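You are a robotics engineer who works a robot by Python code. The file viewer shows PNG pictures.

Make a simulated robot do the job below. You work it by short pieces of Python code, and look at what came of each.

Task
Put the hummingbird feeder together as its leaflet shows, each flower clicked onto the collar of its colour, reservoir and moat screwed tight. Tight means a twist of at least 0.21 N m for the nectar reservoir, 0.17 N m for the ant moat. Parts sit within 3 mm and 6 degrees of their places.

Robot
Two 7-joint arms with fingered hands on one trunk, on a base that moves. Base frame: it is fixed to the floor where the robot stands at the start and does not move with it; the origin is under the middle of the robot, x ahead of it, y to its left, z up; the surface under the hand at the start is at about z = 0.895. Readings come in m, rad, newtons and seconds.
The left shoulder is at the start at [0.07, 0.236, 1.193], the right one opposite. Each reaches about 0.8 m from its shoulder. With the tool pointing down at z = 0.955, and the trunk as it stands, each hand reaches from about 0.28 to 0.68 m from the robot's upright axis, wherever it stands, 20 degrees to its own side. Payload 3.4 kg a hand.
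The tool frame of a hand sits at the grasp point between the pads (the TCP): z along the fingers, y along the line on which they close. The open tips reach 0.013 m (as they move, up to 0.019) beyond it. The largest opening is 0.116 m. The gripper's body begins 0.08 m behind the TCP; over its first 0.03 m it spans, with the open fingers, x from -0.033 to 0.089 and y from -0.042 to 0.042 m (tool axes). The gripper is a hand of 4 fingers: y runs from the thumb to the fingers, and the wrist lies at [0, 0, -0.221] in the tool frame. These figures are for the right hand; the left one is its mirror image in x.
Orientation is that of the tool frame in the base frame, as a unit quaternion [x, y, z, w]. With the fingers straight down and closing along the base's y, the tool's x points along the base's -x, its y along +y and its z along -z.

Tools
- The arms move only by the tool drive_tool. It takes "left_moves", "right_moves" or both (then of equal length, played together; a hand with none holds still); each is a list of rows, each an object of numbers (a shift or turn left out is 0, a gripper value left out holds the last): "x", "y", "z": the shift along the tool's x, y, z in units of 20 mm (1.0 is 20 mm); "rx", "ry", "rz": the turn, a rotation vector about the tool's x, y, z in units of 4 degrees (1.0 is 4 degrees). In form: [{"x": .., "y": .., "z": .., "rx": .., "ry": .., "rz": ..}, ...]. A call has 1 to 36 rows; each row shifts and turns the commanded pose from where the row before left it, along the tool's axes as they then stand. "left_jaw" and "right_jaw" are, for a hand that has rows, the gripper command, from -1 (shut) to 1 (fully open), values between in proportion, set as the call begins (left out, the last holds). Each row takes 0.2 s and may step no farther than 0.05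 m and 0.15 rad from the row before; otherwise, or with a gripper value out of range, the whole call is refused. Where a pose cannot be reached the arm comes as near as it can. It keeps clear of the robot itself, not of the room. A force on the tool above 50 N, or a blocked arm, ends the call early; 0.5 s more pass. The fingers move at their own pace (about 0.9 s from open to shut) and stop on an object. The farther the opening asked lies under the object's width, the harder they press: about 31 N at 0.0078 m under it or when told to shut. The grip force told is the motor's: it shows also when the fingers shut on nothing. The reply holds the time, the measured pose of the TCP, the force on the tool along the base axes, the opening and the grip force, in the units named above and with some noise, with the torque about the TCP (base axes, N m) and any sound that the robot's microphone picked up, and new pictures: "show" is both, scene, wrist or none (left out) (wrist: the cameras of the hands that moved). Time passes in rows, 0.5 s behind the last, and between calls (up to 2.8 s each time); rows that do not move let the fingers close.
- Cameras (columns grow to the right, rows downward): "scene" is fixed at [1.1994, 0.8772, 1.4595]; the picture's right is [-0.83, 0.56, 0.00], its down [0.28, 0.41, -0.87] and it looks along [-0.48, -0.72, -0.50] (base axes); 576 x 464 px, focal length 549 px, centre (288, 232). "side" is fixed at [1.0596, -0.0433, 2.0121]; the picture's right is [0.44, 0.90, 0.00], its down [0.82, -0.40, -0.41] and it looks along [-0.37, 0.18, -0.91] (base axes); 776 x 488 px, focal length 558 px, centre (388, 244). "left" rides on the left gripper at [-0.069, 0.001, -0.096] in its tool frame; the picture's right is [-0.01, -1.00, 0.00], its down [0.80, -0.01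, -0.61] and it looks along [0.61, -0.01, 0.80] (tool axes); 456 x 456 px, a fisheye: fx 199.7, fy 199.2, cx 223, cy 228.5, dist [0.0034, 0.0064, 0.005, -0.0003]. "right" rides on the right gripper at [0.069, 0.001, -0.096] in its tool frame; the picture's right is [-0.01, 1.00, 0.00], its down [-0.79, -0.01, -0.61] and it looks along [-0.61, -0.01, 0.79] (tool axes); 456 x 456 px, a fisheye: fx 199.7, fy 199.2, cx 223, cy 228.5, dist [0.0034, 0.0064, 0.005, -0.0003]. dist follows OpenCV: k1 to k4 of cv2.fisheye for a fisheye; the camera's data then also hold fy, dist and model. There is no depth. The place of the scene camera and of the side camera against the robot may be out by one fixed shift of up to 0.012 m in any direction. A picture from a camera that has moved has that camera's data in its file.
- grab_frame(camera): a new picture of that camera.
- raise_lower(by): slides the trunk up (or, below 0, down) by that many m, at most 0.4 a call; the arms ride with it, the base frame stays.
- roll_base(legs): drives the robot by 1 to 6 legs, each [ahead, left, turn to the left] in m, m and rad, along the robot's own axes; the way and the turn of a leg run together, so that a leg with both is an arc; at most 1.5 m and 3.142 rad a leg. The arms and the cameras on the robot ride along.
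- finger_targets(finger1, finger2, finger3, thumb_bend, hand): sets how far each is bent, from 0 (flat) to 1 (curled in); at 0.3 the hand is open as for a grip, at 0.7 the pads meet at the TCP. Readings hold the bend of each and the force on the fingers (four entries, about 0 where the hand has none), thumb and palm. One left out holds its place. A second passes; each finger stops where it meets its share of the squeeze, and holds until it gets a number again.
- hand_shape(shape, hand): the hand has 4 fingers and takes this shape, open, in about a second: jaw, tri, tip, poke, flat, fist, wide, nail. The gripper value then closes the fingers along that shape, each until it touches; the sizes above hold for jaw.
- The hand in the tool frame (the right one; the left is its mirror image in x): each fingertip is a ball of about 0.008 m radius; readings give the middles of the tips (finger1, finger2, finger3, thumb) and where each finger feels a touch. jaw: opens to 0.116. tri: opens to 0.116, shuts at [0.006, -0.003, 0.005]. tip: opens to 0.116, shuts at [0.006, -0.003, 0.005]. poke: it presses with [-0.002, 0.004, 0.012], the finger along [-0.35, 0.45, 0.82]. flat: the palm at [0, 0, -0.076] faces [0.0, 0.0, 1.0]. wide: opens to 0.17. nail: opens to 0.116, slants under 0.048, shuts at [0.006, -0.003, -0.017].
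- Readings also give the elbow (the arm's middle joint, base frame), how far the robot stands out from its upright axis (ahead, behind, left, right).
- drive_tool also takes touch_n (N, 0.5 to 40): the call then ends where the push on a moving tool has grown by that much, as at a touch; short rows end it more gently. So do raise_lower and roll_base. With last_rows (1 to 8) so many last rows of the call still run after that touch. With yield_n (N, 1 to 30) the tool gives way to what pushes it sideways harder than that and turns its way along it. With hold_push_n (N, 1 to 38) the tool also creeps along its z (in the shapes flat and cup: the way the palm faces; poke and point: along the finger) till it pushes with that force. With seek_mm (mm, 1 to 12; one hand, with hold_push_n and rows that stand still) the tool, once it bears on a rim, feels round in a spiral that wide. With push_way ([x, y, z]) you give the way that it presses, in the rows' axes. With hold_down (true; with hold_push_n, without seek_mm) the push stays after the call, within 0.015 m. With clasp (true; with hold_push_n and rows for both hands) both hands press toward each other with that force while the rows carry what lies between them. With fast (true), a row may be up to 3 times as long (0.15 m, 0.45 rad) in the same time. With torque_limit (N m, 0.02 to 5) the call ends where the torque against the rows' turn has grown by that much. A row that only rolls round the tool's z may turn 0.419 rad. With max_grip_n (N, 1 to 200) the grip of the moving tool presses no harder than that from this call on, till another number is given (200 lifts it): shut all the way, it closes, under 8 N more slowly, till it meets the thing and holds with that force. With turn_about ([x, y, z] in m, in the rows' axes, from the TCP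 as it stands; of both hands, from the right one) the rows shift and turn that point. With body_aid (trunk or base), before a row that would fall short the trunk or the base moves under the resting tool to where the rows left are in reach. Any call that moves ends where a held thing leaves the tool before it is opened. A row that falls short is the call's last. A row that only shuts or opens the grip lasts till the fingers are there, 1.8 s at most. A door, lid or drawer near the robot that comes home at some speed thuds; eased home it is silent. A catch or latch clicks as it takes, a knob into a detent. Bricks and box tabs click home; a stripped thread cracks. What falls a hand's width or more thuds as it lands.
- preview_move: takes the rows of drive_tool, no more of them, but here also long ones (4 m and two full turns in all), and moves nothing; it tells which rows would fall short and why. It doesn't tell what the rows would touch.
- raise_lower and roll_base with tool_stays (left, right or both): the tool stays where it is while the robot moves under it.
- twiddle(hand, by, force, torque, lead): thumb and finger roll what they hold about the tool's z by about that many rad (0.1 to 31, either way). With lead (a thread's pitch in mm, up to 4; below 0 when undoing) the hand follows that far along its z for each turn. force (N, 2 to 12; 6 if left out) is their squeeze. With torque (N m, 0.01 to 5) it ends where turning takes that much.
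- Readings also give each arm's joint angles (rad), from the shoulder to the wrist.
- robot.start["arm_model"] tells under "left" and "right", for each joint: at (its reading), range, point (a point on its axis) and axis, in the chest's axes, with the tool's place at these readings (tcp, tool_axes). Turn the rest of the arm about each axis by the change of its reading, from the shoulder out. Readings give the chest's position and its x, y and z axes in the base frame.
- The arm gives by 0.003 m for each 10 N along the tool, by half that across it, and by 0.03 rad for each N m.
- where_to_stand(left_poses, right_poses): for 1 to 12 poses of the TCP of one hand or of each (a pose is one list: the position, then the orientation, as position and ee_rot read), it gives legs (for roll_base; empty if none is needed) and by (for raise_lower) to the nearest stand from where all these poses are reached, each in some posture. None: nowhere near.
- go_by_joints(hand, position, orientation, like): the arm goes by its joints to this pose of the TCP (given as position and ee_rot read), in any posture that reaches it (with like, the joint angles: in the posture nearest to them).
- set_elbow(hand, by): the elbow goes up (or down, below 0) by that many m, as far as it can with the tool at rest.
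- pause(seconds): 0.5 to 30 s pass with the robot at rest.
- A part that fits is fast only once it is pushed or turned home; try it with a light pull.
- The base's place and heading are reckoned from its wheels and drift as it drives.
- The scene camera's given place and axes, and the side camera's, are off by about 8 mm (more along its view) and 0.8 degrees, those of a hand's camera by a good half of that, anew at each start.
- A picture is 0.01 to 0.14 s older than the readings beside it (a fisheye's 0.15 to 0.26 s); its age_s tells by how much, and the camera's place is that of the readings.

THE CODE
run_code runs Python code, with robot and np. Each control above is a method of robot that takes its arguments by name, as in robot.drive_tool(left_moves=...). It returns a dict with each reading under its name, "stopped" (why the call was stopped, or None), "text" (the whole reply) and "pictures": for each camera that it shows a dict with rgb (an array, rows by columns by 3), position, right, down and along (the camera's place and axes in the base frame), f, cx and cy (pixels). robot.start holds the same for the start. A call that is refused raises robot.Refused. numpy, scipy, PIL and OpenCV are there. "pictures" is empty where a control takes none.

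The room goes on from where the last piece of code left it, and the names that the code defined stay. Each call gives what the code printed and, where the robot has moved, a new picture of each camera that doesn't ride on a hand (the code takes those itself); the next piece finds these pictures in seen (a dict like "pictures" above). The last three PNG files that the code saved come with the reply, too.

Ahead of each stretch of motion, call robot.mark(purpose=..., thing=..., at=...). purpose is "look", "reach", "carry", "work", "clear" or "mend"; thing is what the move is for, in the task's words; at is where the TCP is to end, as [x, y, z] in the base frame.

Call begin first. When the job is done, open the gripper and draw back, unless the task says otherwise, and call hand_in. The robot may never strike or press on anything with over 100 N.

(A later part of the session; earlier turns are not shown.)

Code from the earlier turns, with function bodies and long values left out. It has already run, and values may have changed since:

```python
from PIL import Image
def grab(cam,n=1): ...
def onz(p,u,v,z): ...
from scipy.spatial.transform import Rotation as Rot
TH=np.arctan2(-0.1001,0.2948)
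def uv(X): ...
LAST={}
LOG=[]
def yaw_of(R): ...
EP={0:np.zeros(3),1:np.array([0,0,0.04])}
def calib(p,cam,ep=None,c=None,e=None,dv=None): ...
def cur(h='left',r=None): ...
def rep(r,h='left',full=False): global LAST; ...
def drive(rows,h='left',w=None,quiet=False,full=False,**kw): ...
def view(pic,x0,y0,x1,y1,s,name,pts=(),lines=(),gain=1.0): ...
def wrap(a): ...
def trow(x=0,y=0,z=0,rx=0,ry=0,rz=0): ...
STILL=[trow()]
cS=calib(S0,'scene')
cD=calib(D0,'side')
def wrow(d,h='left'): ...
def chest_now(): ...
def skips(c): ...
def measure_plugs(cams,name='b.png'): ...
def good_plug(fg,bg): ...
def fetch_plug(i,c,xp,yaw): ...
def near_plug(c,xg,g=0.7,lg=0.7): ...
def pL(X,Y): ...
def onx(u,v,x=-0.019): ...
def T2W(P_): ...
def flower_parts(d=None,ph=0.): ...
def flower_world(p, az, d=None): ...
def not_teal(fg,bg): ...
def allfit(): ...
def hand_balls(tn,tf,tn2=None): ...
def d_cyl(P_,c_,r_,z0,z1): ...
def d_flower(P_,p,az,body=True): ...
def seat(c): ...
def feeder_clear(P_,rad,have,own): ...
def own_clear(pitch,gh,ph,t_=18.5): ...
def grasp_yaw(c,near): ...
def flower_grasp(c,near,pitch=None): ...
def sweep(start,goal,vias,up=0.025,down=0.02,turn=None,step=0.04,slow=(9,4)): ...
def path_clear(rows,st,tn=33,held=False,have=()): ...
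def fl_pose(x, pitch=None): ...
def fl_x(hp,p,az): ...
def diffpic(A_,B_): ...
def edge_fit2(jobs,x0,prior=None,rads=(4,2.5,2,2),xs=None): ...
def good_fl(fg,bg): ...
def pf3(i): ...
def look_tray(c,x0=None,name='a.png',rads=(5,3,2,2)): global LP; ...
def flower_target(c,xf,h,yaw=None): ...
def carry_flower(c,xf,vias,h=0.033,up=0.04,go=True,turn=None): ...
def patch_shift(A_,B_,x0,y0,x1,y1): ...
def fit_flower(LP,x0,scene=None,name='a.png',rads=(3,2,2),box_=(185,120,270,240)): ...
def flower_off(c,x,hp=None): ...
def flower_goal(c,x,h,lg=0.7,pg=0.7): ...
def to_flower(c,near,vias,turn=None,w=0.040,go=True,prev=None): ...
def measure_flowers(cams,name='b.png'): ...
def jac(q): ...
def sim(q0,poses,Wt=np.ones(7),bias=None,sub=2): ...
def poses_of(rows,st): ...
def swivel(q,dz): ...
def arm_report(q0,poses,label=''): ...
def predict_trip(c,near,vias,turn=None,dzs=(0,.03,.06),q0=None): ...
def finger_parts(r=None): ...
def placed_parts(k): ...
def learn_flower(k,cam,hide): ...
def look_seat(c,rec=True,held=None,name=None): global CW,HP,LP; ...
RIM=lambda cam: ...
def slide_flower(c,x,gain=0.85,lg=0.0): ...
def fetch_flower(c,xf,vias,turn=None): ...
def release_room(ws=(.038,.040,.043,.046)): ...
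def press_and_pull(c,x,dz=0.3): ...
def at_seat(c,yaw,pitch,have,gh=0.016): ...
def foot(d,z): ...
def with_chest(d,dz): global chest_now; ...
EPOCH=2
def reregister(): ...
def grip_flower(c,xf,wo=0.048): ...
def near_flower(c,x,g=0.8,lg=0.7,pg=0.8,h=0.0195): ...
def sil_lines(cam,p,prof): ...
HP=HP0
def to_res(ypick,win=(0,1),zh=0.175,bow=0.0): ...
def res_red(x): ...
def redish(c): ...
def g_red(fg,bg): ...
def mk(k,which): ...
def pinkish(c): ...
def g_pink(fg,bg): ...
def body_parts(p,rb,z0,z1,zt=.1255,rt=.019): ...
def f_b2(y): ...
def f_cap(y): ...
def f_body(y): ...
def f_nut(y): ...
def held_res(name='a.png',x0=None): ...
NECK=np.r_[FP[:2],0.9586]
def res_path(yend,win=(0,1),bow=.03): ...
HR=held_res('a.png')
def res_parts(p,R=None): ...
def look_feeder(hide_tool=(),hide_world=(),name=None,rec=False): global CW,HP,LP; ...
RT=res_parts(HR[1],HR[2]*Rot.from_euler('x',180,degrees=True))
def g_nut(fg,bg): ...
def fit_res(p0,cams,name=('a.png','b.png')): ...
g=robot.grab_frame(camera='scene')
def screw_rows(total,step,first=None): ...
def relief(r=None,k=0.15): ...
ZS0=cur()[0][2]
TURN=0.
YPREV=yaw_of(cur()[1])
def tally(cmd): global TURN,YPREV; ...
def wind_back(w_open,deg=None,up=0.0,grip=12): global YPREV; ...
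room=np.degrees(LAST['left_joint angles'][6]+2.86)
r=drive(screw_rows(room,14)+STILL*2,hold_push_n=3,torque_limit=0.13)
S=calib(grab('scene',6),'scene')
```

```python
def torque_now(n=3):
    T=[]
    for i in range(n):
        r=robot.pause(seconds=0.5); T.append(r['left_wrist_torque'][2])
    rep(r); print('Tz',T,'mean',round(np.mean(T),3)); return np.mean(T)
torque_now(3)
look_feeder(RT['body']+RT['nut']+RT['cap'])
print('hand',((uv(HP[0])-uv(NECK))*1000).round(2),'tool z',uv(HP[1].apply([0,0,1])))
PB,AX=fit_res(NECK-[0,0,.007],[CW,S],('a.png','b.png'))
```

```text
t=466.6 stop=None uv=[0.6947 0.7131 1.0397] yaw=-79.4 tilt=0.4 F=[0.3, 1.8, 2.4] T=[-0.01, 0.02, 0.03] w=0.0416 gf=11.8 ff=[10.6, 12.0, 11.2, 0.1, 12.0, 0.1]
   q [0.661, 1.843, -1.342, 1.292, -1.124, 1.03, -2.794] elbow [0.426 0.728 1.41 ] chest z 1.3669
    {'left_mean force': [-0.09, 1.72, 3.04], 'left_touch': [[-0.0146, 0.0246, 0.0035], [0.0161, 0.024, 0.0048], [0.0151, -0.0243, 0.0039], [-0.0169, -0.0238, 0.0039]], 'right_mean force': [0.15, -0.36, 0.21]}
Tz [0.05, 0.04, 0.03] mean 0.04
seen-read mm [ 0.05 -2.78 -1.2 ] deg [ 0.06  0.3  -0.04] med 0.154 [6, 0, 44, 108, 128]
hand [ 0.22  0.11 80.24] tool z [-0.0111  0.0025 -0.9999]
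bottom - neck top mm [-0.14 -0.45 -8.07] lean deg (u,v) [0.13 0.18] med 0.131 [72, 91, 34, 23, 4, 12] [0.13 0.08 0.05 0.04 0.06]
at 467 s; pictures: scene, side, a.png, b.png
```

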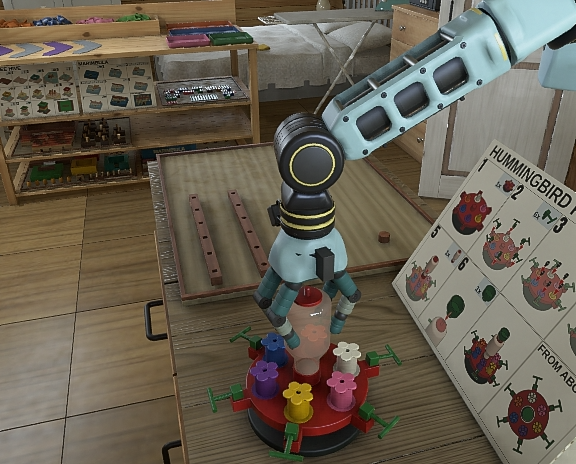

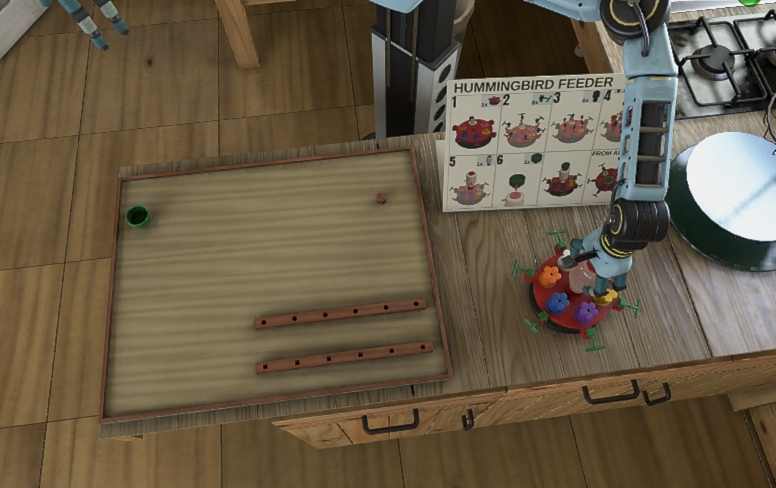

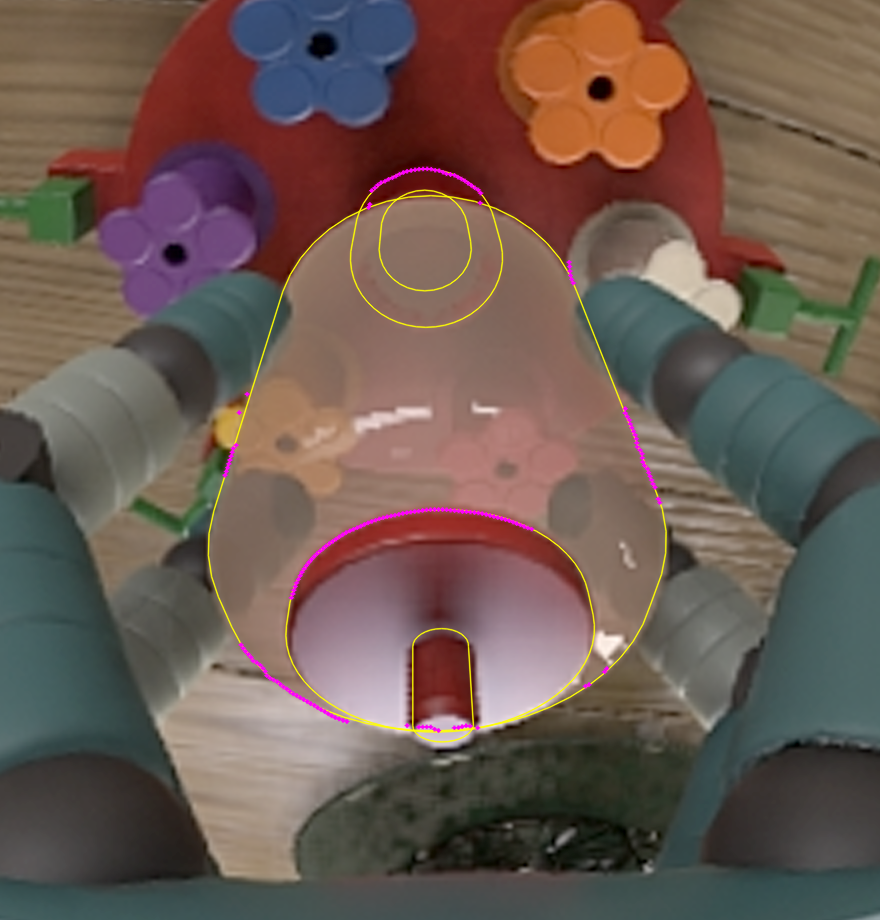

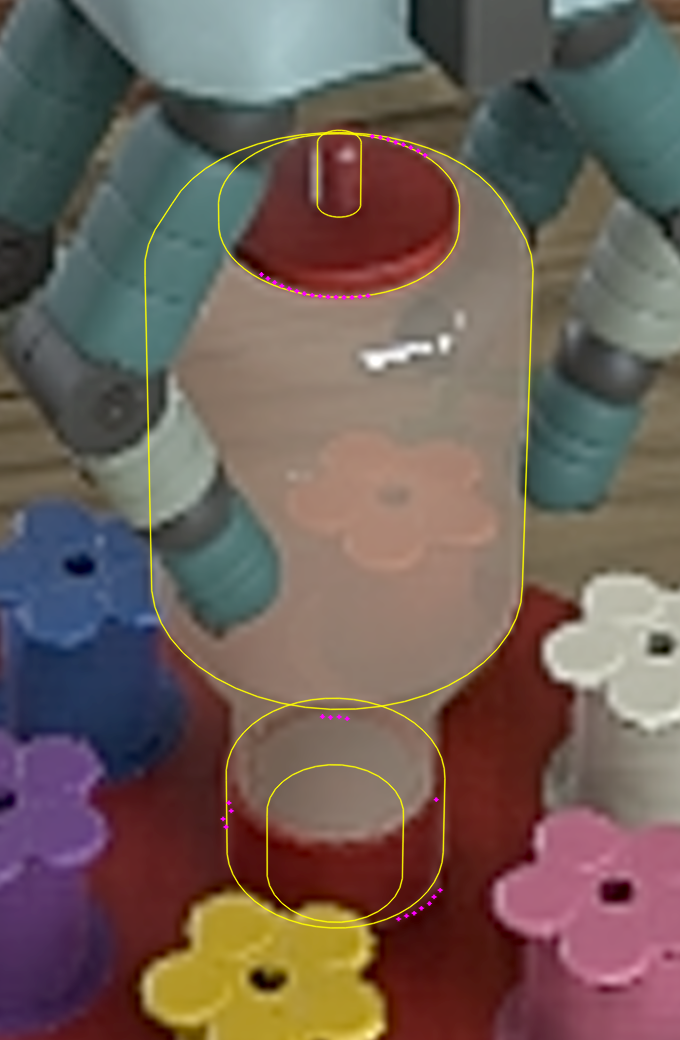

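```python
r=wind_back(0.060,up=1.0,grip=6)
print(r['left_fingertips'])
room=np.degrees(LAST['left_joint angles'][6]+2.86)
y_a=yaw_of(cur()[1]); j_a=LAST['left_joint angles'][6]
r=drive(screw_rows(min(room,288),8),hold_push_n=2.5,torque_limit=0.12); tally(np.degrees(j_a-LAST['left_joint angles'][6]))
print(r['text'][:200])
S=calib(grab('scene',6),'scene')
view(S,265,270,350,400,8,'b.png',gain=1.3)
```

```text
t=471.2 stop=None uv=[0.6963 0.7121 1.0395] yaw=-115.0 tilt=0.3 F=[1.0, 0.4, -0.5] T=[0.02, 0.0, -0.02] w=0.0603 gf=0.0 ff=[0.0, 0.0, 0.1, 0.0, 0.0, 0.1]
   q [-0.014, 1.941, -0.983, 1.288, -0.726, 0.862, 2.707] elbow [0.449 0.694 1.446] chest z 1.3684
    {"left joints allow a turn about the tool's z of": [5.76, -1.047]}
t=472.6 stop=None uv=[0.6961 0.7125 1.0393] yaw=-115.1 tilt=0.5 F=[-2.1, 0.5, -1.0] T=[0.01, 0.03, -0.03] w=0.0423 gf=6.0 ff=[4.7, 4.0, 4.9, 0.0, 5.0, 0.1]
   q [-0.012, 1.939, -0.983, 1.288, -0.726, 0.862, 2.705] elbow [0.449 0.694 1.446] chest z 1.3684
    {'left_mean force': [-0.52, 0.35, 0.03], 'left_touch': [[-0.0153, 0.0243, 0.0058], [0.0154, 0.023, 0.0037], [0.0142, -0.0252, 0.0048], [-0.0162, -0.0244, 0.0047]], 'right_mean force': [0.06, -0.22, -0.03], "left joints allow a turn about the tool's z of": [5.76, -1.047]}
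[[-0.0188, 0.029, 0.0053], [0.0195, 0.0279, 0.0034], [0.0191, -0.0279, 0.0054], [-0.0193, -0.0295, 0.0057]]
t=480.4 stop=None uv=[0.6955 0.7129 1.0373] yaw=-43.1 tilt=0.4 F=[-1.0, 1.2, 2.5] T=[0.03, -0.04, 0.04] w=0.0424 gf=6.6 ff=[5.3, 6.2, 6.3, 0.0, 6.2, 0.0]
   q [0.52, 1.847, -1.258, 1.285, -1.061, 0.993, -2.182] elbow [0.431 0.722 1.417] chest z 1.3691
    {'left_touch': [[-0.0151, 0.0253, 0.0046], [0.0148, 0.0239, 0.0046], [0.0157, -0.0249, 0.0039], [-0.0152, -0.0232, 0.0048]], "left joints allow a turn about the tool's z of": [0.873, -6.109]}
turned 288.0, in all 931.3 deg; sunk 8.20 mm; heard None
time: 480.4
left_position: [0.8942, 0.4324, 1.0373]
left_ee_rot: [0.525, 0.851, -0.001, -0.003]
left_contact_force: [-1.0, 1.2, 2.5]
left_wrist_torque: [0.03, -0.04, 0.04]
left_grip_width: 0.0424
left
at 480 s; pictures: scene, side, b.png
```

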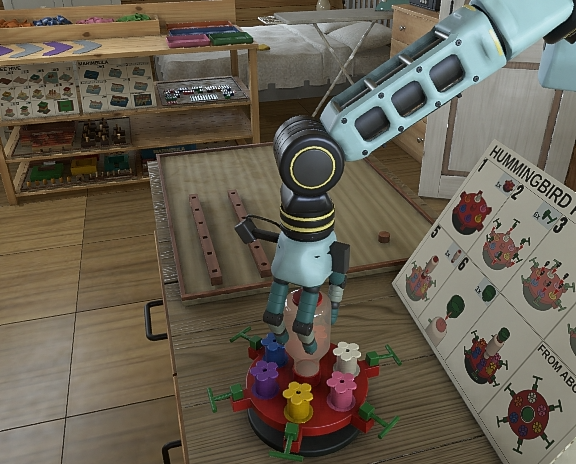

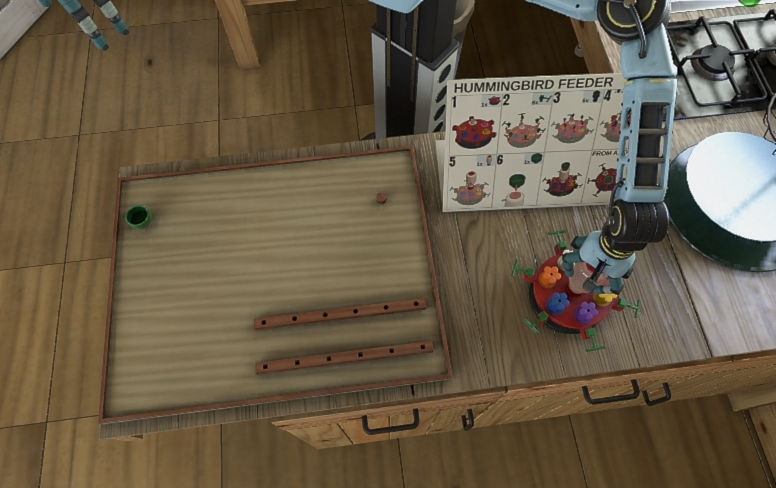

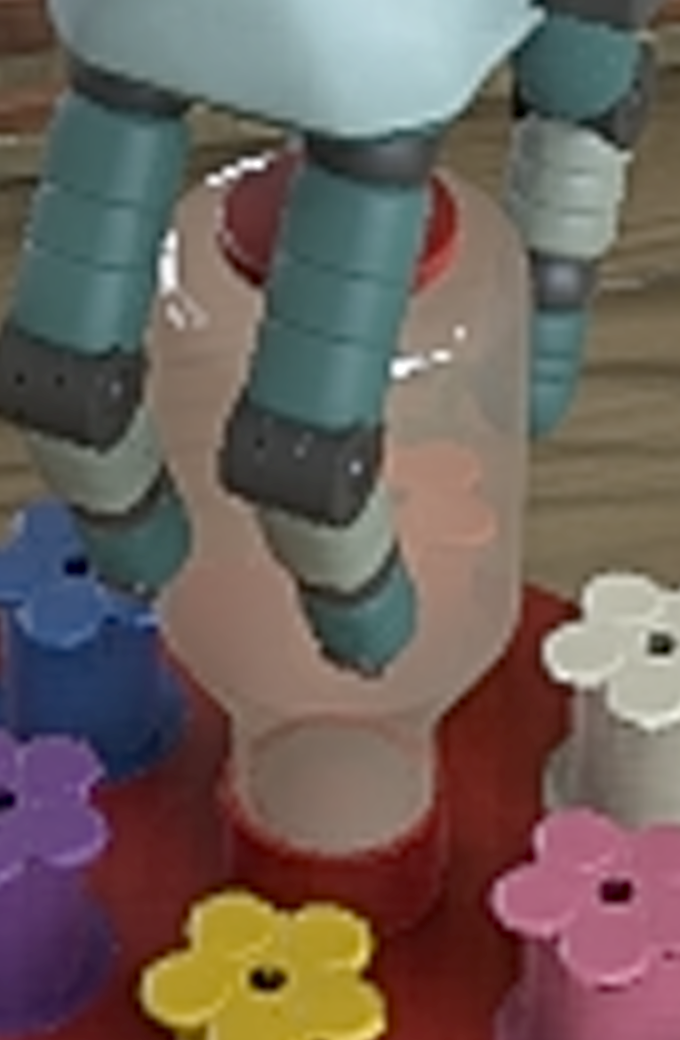

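```python
r=wind_back(0.060,up=0.8,grip=6)
j_a=LAST['left_joint angles'][6]
r=drive(screw_rows(270,7.5),hold_push_n=2.5,torque_limit=0.12); tally(np.degrees(j_a-LAST['left_joint angles'][6]))
print(r['text'][:300])
S=calib(grab('scene',6),'scene')
view(S,265,270,350,400,8,'b.png',gain=1.3)
```

```text
t=484.4 stop=None uv=[0.6969 0.7121 1.0354] yaw=-114.4 tilt=0.1 F=[-0.3, 0.0, 0.6] T=[-0.01, 0.03, -0.01] w=0.0602 gf=0.1 ff=[0.1, 0.0, 0.0, 0.1, 0.0, 0.1]
   q [-0.176, 1.967, -0.918, 1.283, -0.602, 0.813, 2.66] elbow [0.455 0.683 1.45 ] chest z 1.3712
    {"left joints allow a turn about the tool's z of": [5.76, -1.047]}
t=485.9 stop=None uv=[0.6963 0.7123 1.035 ] yaw=-114.5 tilt=0.2 F=[-1.0, 0.5, 0.4] T=[-0.02, 0.02, -0.02] w=0.0429 gf=5.9 ff=[4.7, 4.3, 5.2, 0.1, 5.3, 0.0]
   q [-0.178, 1.965, -0.915, 1.281, -0.604, 0.815, 2.66] elbow [0.46  0.682 1.45 ] chest z 1.3712
    {'left_mean force': [-0.68, 0.4, -0.08], 'left_touch': [[-0.0147, 0.0238, 0.0046], [0.0144, 0.0228, 0.0048], [0.0147, -0.0257, 0.0051], [-0.0166, -0.0252, 0.0049]], 'right_mean force': [-0.1, -0.06, 0.02], "left joints allow a turn about the tool's z of": [5.76, -1.047]}
t=490.4 stop=stopped in row 20 (left hand): the torque grew by the amount asked; the commanded pose is now the measured one uv=[0.6959 0.711  1.0354] yaw=110.0 tilt=0.3 F=[-2.5, 1.2, 0.5] T=[0.0, 0.01, -0.3] w=0.0418 gf=6.1 ff=[8.1, 5.5, 6.9, 0.1, 5.4, 0.1]
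   q [0.18, 1.874, -1.068, 1.272, -0.881, 0.911, 0.417] elbow [0.445 0.712 1.43 ] chest z 1.3695
    {'left_touch': [[-0.014, 0.025, 0.0056], [0.0154, 0.0243, 0.005], [0.0148, -0.0238, 0.0049], [-0.0155, -0.0244, 0.0049]], "left joints allow a turn about the tool's z of": [3.491, -3.491], 'stopped in row 20 (left hand)': 'the torque grew by the amount asked; the commanded pose is now the measured one'}
turned 135.5, in all 1066.8 deg; sunk 10.10 mm; heard None
time: 490.4
left_position: [0.8939, 0.4305, 1.0354]
left_ee_rot: [-0.706, 0.709, 0.002, -0.002]
left_contact_force: [-2.5, 1.2, 0.5]
left_wrist_torque: [0.0, 0.01, -0.3]
left_grip_width: 0.0418
left_gripper_force: 6.1
left_shape: jaw
left_bend: [0.55, 0.56, 0.56, 0.56]
left_finger forces: [8.1, 5.5,
at 490 s; pictures: scene, side, b.png
```

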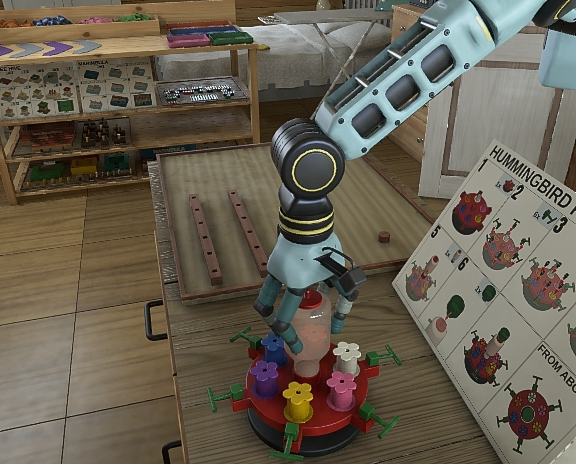

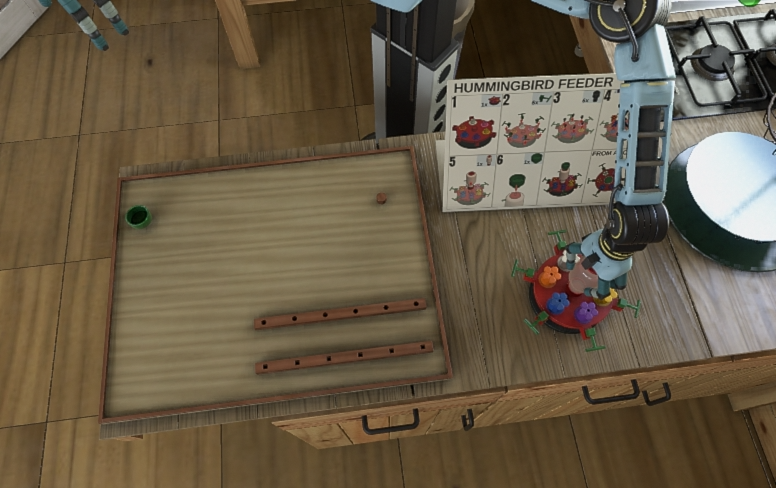

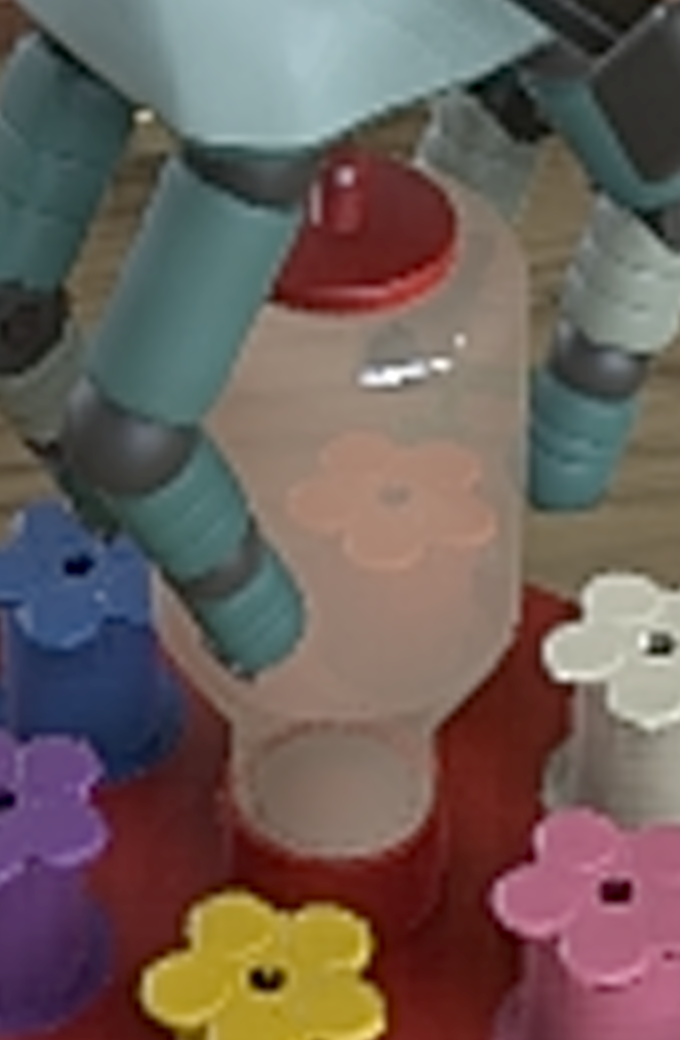

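```python
TQ=[(0.,-0.3)]; ANG=0.
def nudge(deg,**kw):
    global ANG
    n=max(1,int(np.ceil(abs(deg)/2.0)))
    r=drive([trow(rz=deg/n) for _ in range(n)]+STILL,**kw); ANG+=deg; TQ.append((ANG,r['left_wrist_torque'][2])); print('angle',ANG,'Tz',r['left_wrist_torque'][2],'heard',r.get('heard')); return r
r=nudge(3.0)
```

```text
t=491.1 stop=None uv=[0.6959 0.7111 1.0351] yaw=108.0 tilt=0.4 F=[-2.1, 0.9, 1.9] T=[0.02, 0.01, 0.16] w=0.0422 gf=6.6 ff=[5.7, 7.0, 5.1, 0.1, 7.1, 0.0]
   q [0.182, 1.871, -1.066, 1.269, -0.888, 0.915, 0.386] elbow [0.443 0.707 1.43 ] chest z 1.3695
    {'left_touch': [[-0.0144, 0.0249, 0.0051], [0.0151, 0.023, 0.0046], [0.015, -0.0241, 0.0041], [-0.0154, -0.0242, 0.0034]], "left joints allow a turn about the tool's z of": [3.491, -3.491]}
angle 3.0 Tz 0.16 heard None
at 491 s; pictures: scene, side
```

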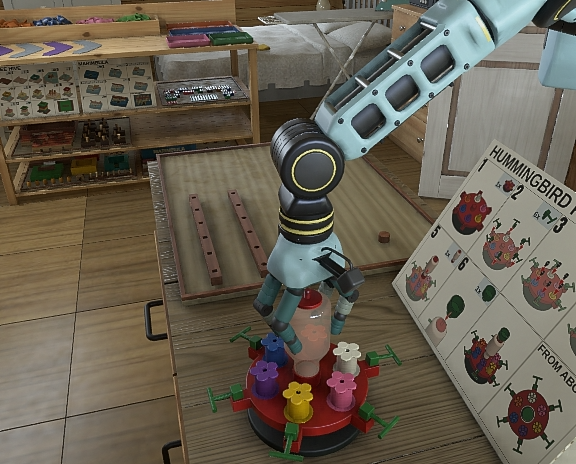

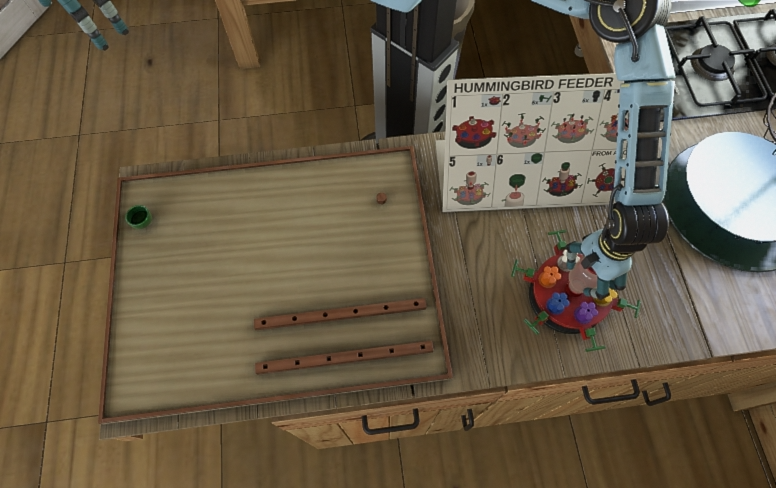

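```python
r=nudge(0.9)
T=torque_now(4)
```

```text
t=491.8 stop=None uv=[0.6954 0.711  1.0352] yaw=107.4 tilt=0.6 F=[0.2, 1.6, 0.2] T=[0.04, -0.04, 0.25] w=0.0424 gf=5.8 ff=[5.2, 6.6, 4.6, 0.1, 8.2, 0.1]
   q [0.183, 1.878, -1.068, 1.279, -0.888, 0.911, 0.38] elbow [0.445 0.71  1.432] chest z 1.3712
    {'left_touch': [[-0.0157, 0.0247, 0.0044], [0.015, 0.0242, 0.0038], [0.0149, -0.0233, 0.0037], [-0.016, -0.0233, 0.0039]], "left joints allow a turn about the tool's z of": [3.316, -3.491]}
angle 3.9 Tz 0.25 heard None
t=493.8 stop=None uv=[0.696  0.7113 1.0346] yaw=107.4 tilt=0.6 F=[-0.3, 0.6, 0.4] T=[0.03, -0.01, 0.22] w=0.0424 gf=6.7 ff=[5.3, 6.5, 4.7, 0.0, 8.1, 0.0]
   q [0.183, 1.876, -1.068, 1.279, -0.888, 0.911, 0.38] elbow [0.445 0.71  1.432] chest z 1.3712
    {'left_mean force': [-0.47, 0.93, 0.89], 'left_touch': [[-0.0154, 0.0254, 0.0058], [0.015, 0.0229, 0.0044], [0.0147, -0.0241, 0.0043], [-0.0161, -0.0255, 0.0043]], 'right_mean force': [0.29, 0.08, 0.32]}
Tz [0.24, 0.23, 0.26, 0.22] mean 0.238
at 494 s; pictures: scene, side
```

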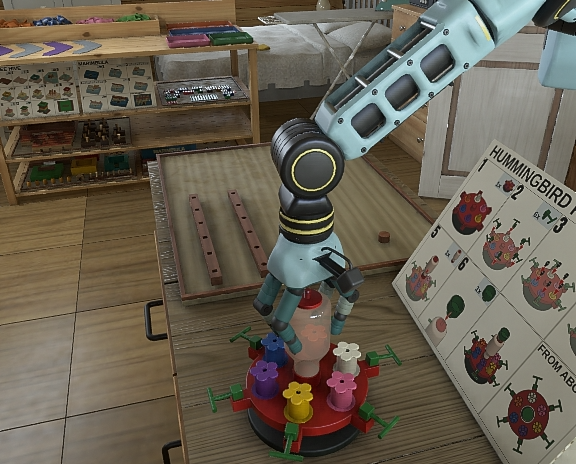

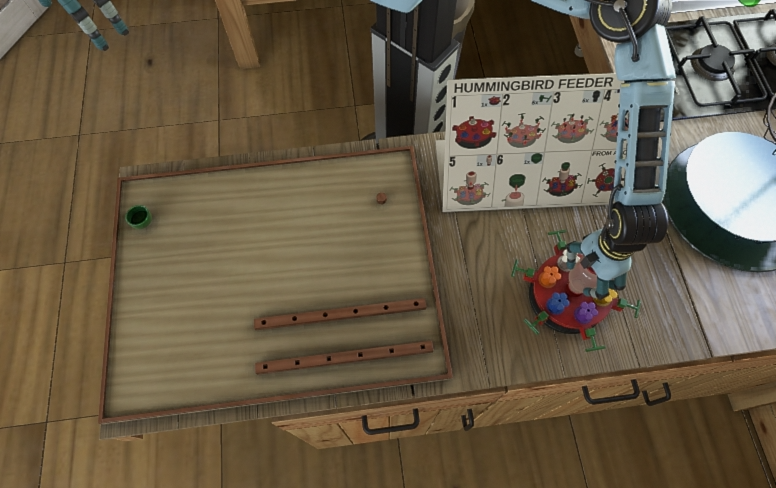

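```python
r=nudge(0.7)
T=torque_now(3)
S=calib(grab('scene',6),'scene'); D=calib(grab('side',6),'side')
look_feeder(RT['body']+RT['nut']+RT['cap'])
print('hand',((uv(HP[0])-uv(NECK))*1000).round(2),'tool z',uv(HP[1].apply([0,0,1])))
PB,AX=fit_res(NECK-[0,0,.0115],[CW,S],('a.png','b.png'))
print(patch_shift(cS,S,200,380,245,420))
```

```text
t=494.3 stop=None uv=[0.6961 0.7114 1.0346] yaw=107.0 tilt=0.2 F=[-0.6, 0.2, -0.4] T=[0.07, 0.04, 0.28] w=0.0427 gf=6.0 ff=[5.2, 7.2, 4.4, 0.0, 7.6, 0.0]
   q [0.187, 1.88, -1.075, 1.283, -0.885, 0.902, 0.37] elbow [0.445 0.71  1.432] chest z 1.3698
    {'left_touch': [[-0.0152, 0.0246, 0.0046], [0.0146, 0.0245, 0.0043], [0.0143, -0.0236, 0.0044], [-0.0155, -0.0243, 0.004]], "left joints allow a turn about the tool's z of": [3.316, -3.491]}
angle 4.6 Tz 0.28 heard None
t=495.8 stop=None uv=[0.6961 0.7114 1.0346] yaw=107.0 tilt=0.2 F=[-2.2, 0.1, 0.0] T=[0.04, 0.01, 0.27] w=0.0427 gf=6.4 ff=[5.5, 7.4, 4.3, 0.0, 7.5, 0.0]
   q [0.187, 1.878, -1.075, 1.281, -0.885, 0.904, 0.368] elbow [0.445 0.71  1.432] chest z 1.3698
    {'left_mean force': [-2.23, 0.27, 0.0], 'left_touch': [[-0.0154, 0.0249, 0.0045], [0.0143, 0.0237, 0.005], [0.0155, -0.0248, 0.0034], [-0.0167, -0.0238, 0.0036]], 'right_mean force': [-0.33, -0.22, -0.11]}
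Tz [0.22, 0.28, 0.27] mean 0.257
seen-read mm [-2.21 -2.28 -1.51] deg [-0.   -0.11  0.02] med 0.125 [115, 134, 86, 8, 0]
hand [-0.25 -0.79 74.24] tool z [-0.0005 -0.0009 -1.    ]
bottom - neck top mm [ -0.58   0.05 -11.63] lean deg (u,v) [ 0.3  -0.14] med 0.134 [116, 56, 16, 12, 11, 10] [0.21 0.17 0.08 0.07 0.09]
(array([-0.07,  0.03], dtype=float32), 0.779)
at 496 s; pictures: scene, side, a.png, b.png
```

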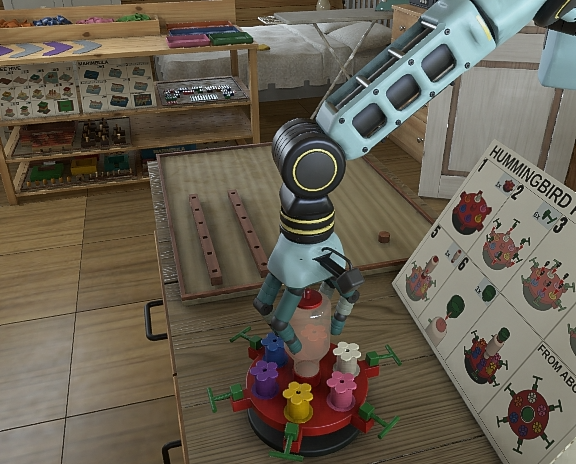

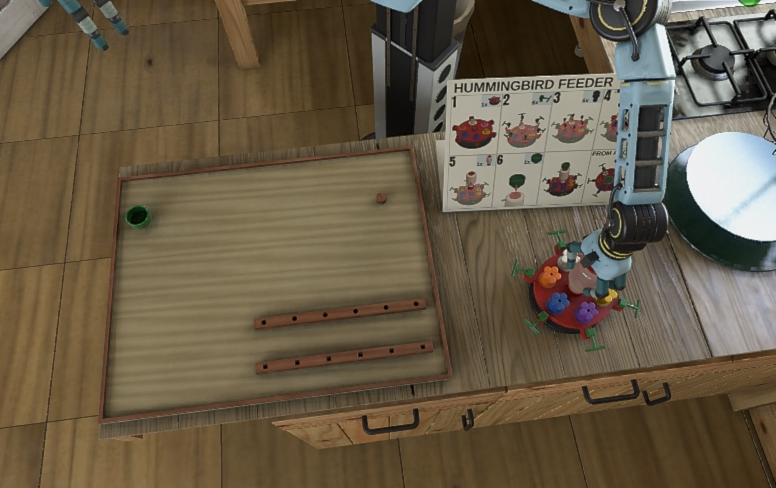

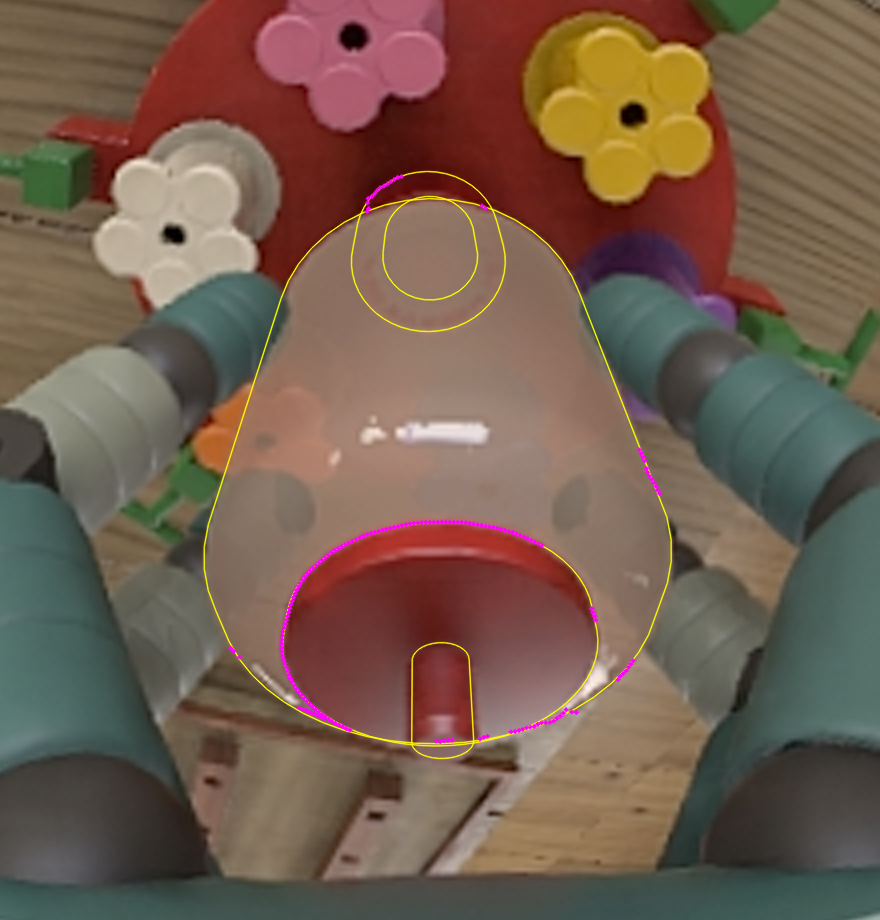

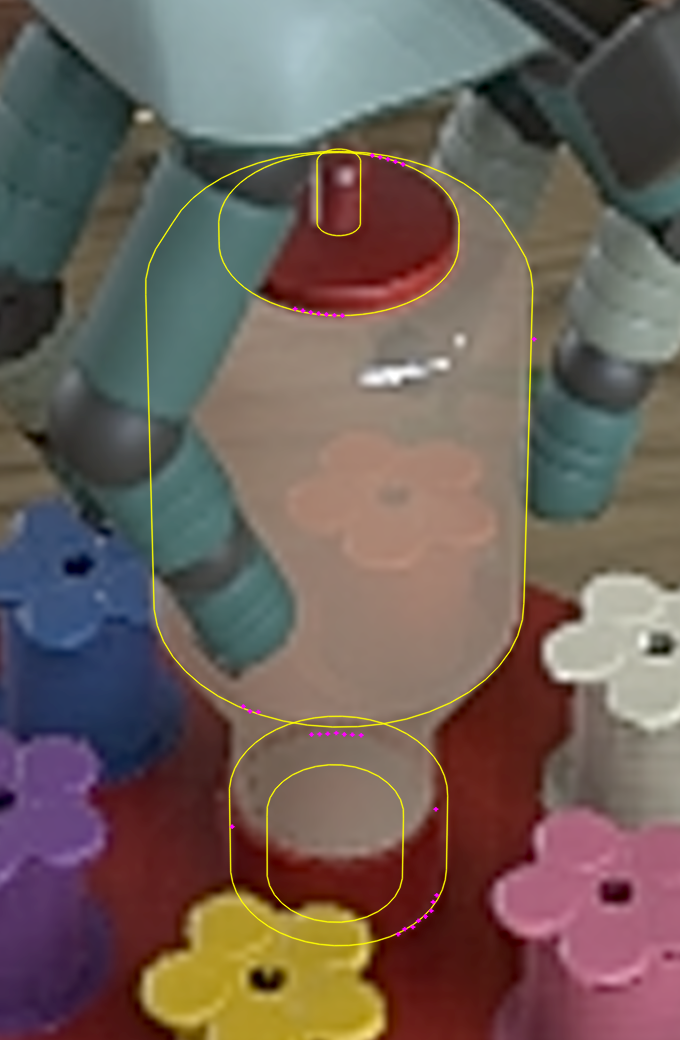

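```python
r=nudge(0.6,w=0.0,max_grip_n=12)
T=torque_now(2)
```

```text
t=496.5 stop=None uv=[0.6963 0.7113 1.0343] yaw=106.1 tilt=0.4 F=[-2.0, 0.2, 2.4] T=[-0.03, 0.02, 0.28] w=0.0418 gf=12.4 ff=[10.3, 13.5, 8.9, 0.0, 12.8, 0.1]
   q [0.187, 1.871, -1.072, 1.271, -0.888, 0.913, 0.353] elbow [0.442 0.709 1.427] chest z 1.3698
    {'left_touch': [[-0.0158, 0.0248, 0.0055], [0.0165, 0.0225, 0.004], [0.0158, -0.0238, 0.0037], [-0.0163, -0.0241, 0.0033]], "left joints allow a turn about the tool's z of": [3.316, -3.491]}
angle 5.199999999999999 Tz 0.28 heard None
t=497.5 stop=None uv=[0.6963 0.7113 1.0342] yaw=106.1 tilt=0.4 F=[-1.2, -0.4, 2.5] T=[0.04, 0.02, 0.3] w=0.0418 gf=11.9 ff=[10.4, 13.7, 9.1, 0.0, 13.0, 0.1]
   q [0.187, 1.871, -1.07, 1.271, -0.888, 0.913, 0.351] elbow [0.442 0.709 1.427] chest z 1.3698
    {'left_mean force': [-1.89, 0.61, 2.18], 'left_touch': [[-0.0152, 0.0254, 0.0048], [0.016, 0.0242, 0.0041], [0.0151, -0.0241, 0.0034], [-0.0162, -0.024, 0.0045]], 'right_mean force': [0.19, 0.28, -0.48]}
Tz [0.28, 0.3] mean 0.29
at 498 s; pictures: scene, side
```

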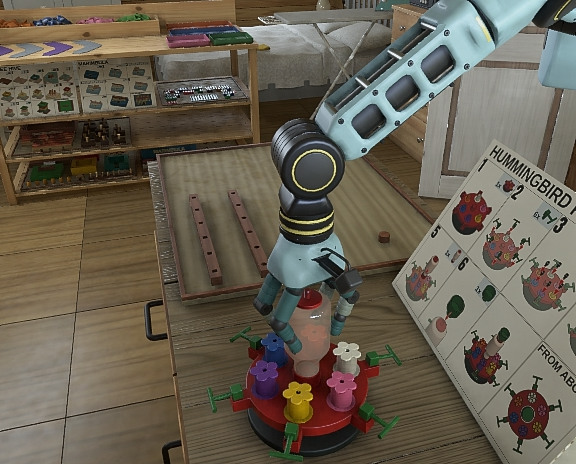

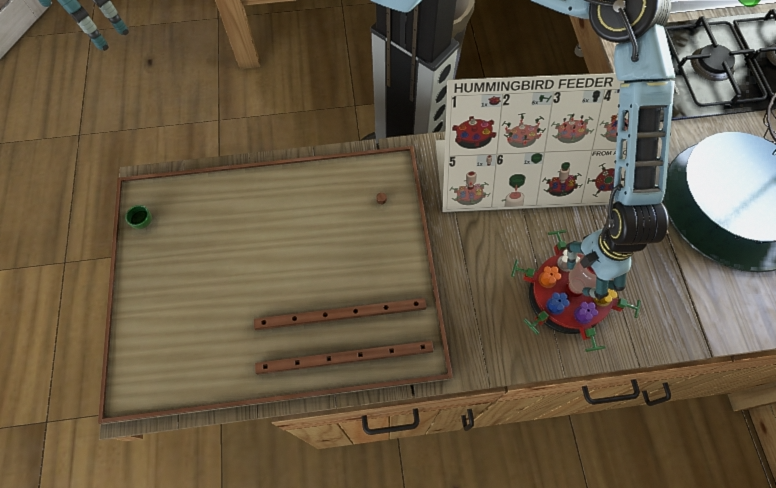

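```python
RBOT=NECK-[0,0,.0116]; STUD=RBOT+[0,0,.1397]
S=calib(grab('scene',8),'scene'); D=calib(grab('side',8),'side')
a=view(S,285,120,335,165,14,None,gain=1.3); b=view(D,113,192,163,237,14,None,gain=1.3)
Image.fromarray(np.hstack([a,b])).save('a.png')
print(patch_shift(cS,S,295,128,325,155),patch_shift(cD,D,120,200,156,235))
view(D,490,150,600,215,12,'b.png',gain=1.1)
view(S,395,240,576,464,5,'c.png',gain=1.2)
print('wardrobe foot',uv(onz(S,420,195,0)),uv(onz(S,470,203,0)),'side',uv(onz(D,0,58,0)),uv(onz(D,45,10,0)),'leg',uv(onz(D,250,65,0)),'base edge',uv(onz(D,363,137,0.15)))
print('right hand',uv(cur('right')[0]),'chest',uv(chest_now()[0]), 'TH',np.degrees(TH))
```

```text
(array([ 3.79, -0.67], dtype=float32), 0.385) (array([-0.02, -0.11], dtype=float32), 0.994)
wardrobe foot [-0.7002 -1.4823  0.    ] [-0.9311 -1.3011  0.    ] side [-1.0257 -1.2734  0.    ] [-1.304 -1.102  0.   ] leg [-0.8334 -0.1215  0.    ] base edge [-0.2707  0.348   0.15  ]
right hand [ 0.3257 -0.074   1.4031] chest [0.0306 0.4135 1.3698] TH -18.75503364670368
at 498 s; pictures: a.png, b.png, c.png
```

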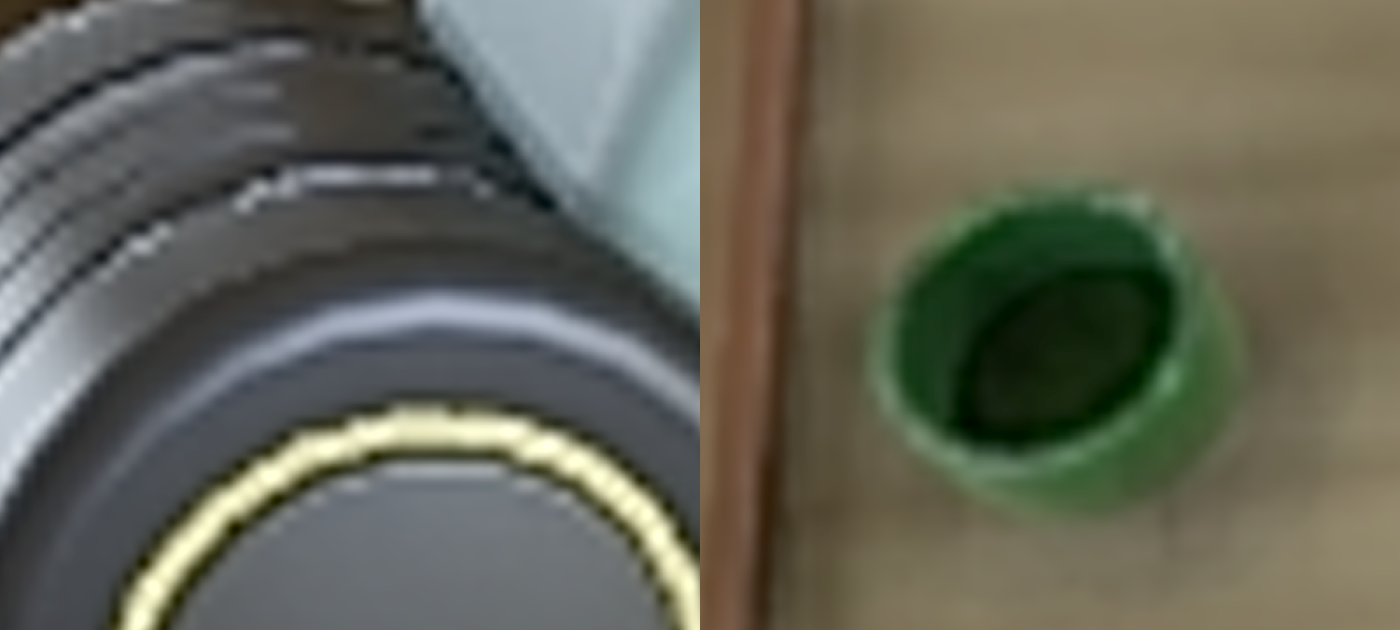

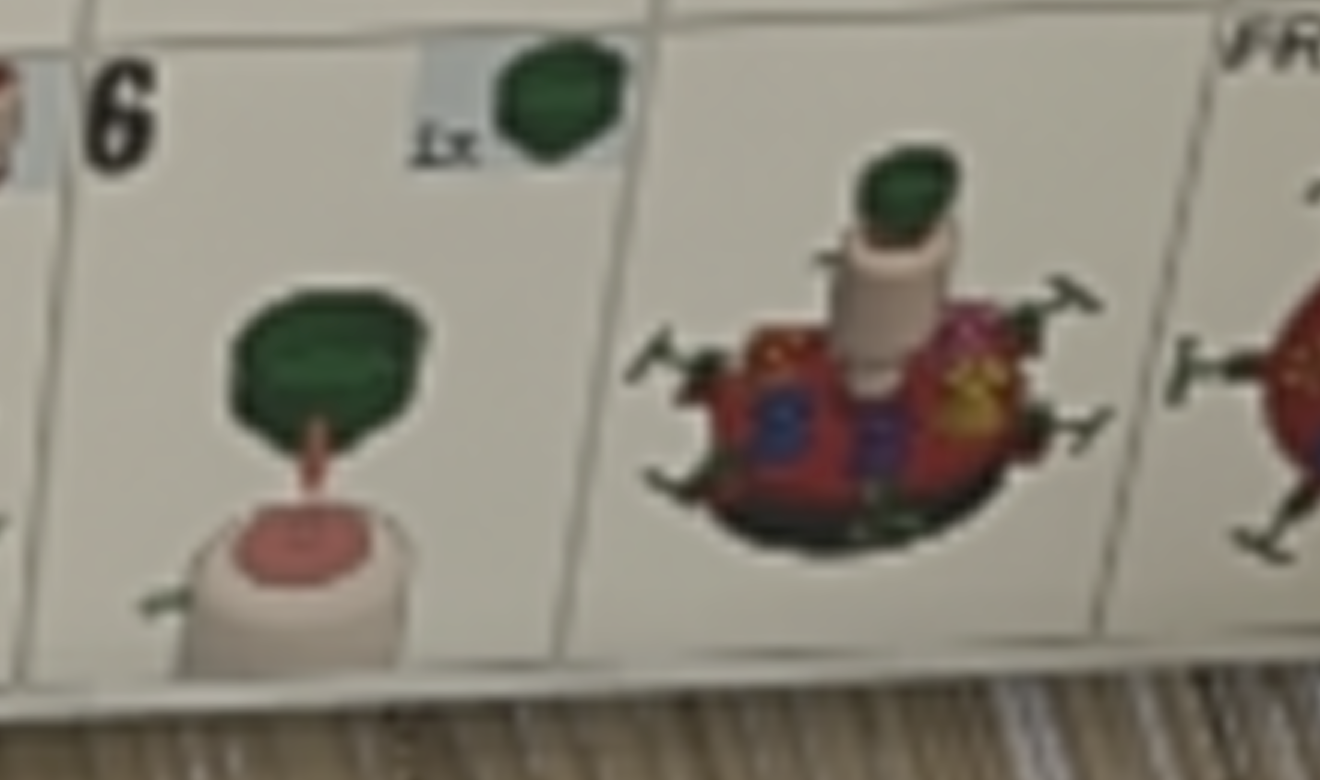

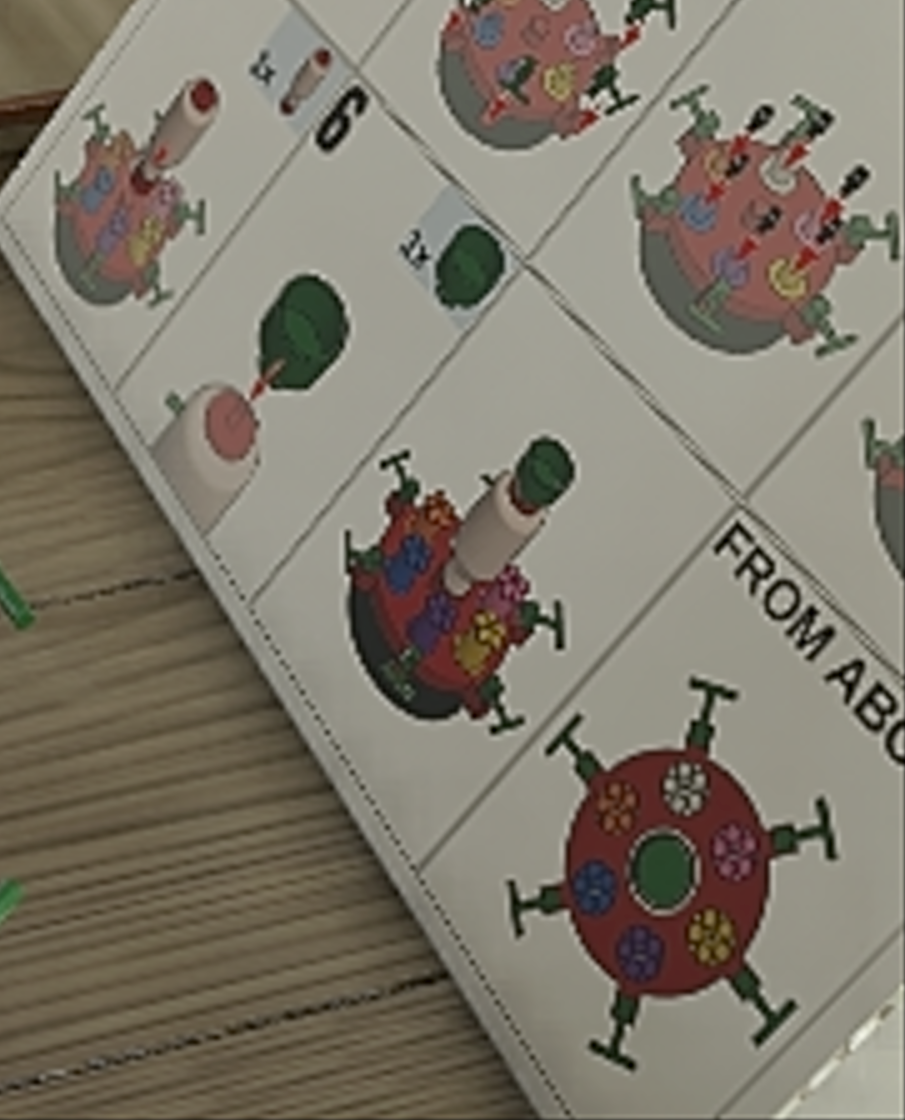

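```python
RPIC=grab('right',3); Image.fromarray(np.clip(255*(RPIC['rgb']/255.)**(1/1.5),0,255).astype(np.uint8)).resize((1140,1140),Image.BICUBIC).save('a.png')
print(robot.start['stands out'],[l['stands out'] for l in LOG[:3]])
print(min(l['stands out'][0] for l in LOG),min(l['stands out'][2] for l in LOG),min(l['stands out'][3] for l in LOG))
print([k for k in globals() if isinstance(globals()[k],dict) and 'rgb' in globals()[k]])
print(robot.start['pictures'].keys())
ims=[np.array(Image.fromarray(np.clip(255*(robot.start['pictures'][k]['rgb']/255.)**(1/1.5),0,255).astype(np.uint8)).resize((800,800),Image.BICUBIC)) for k in('left','right') if k in robot.start['pictures']]
if ims: Image.fromarray(np.hstack(ims)).save('b.png')
view(cD,150,0,480,200,4,'c.png',gain=1.5)
```

```text
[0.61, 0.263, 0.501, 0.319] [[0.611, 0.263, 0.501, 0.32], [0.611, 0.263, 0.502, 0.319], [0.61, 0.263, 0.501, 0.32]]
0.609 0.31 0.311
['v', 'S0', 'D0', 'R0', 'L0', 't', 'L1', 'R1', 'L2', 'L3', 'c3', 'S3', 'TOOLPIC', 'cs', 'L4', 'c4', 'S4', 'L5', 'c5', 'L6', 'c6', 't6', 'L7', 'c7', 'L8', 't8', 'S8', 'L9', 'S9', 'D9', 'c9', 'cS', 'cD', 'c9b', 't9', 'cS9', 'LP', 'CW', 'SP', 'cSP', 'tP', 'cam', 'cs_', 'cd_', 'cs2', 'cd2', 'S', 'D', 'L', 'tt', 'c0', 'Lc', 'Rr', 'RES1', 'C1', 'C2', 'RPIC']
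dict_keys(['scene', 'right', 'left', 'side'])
at 498 s; pictures: a.png, b.png, c.png
```

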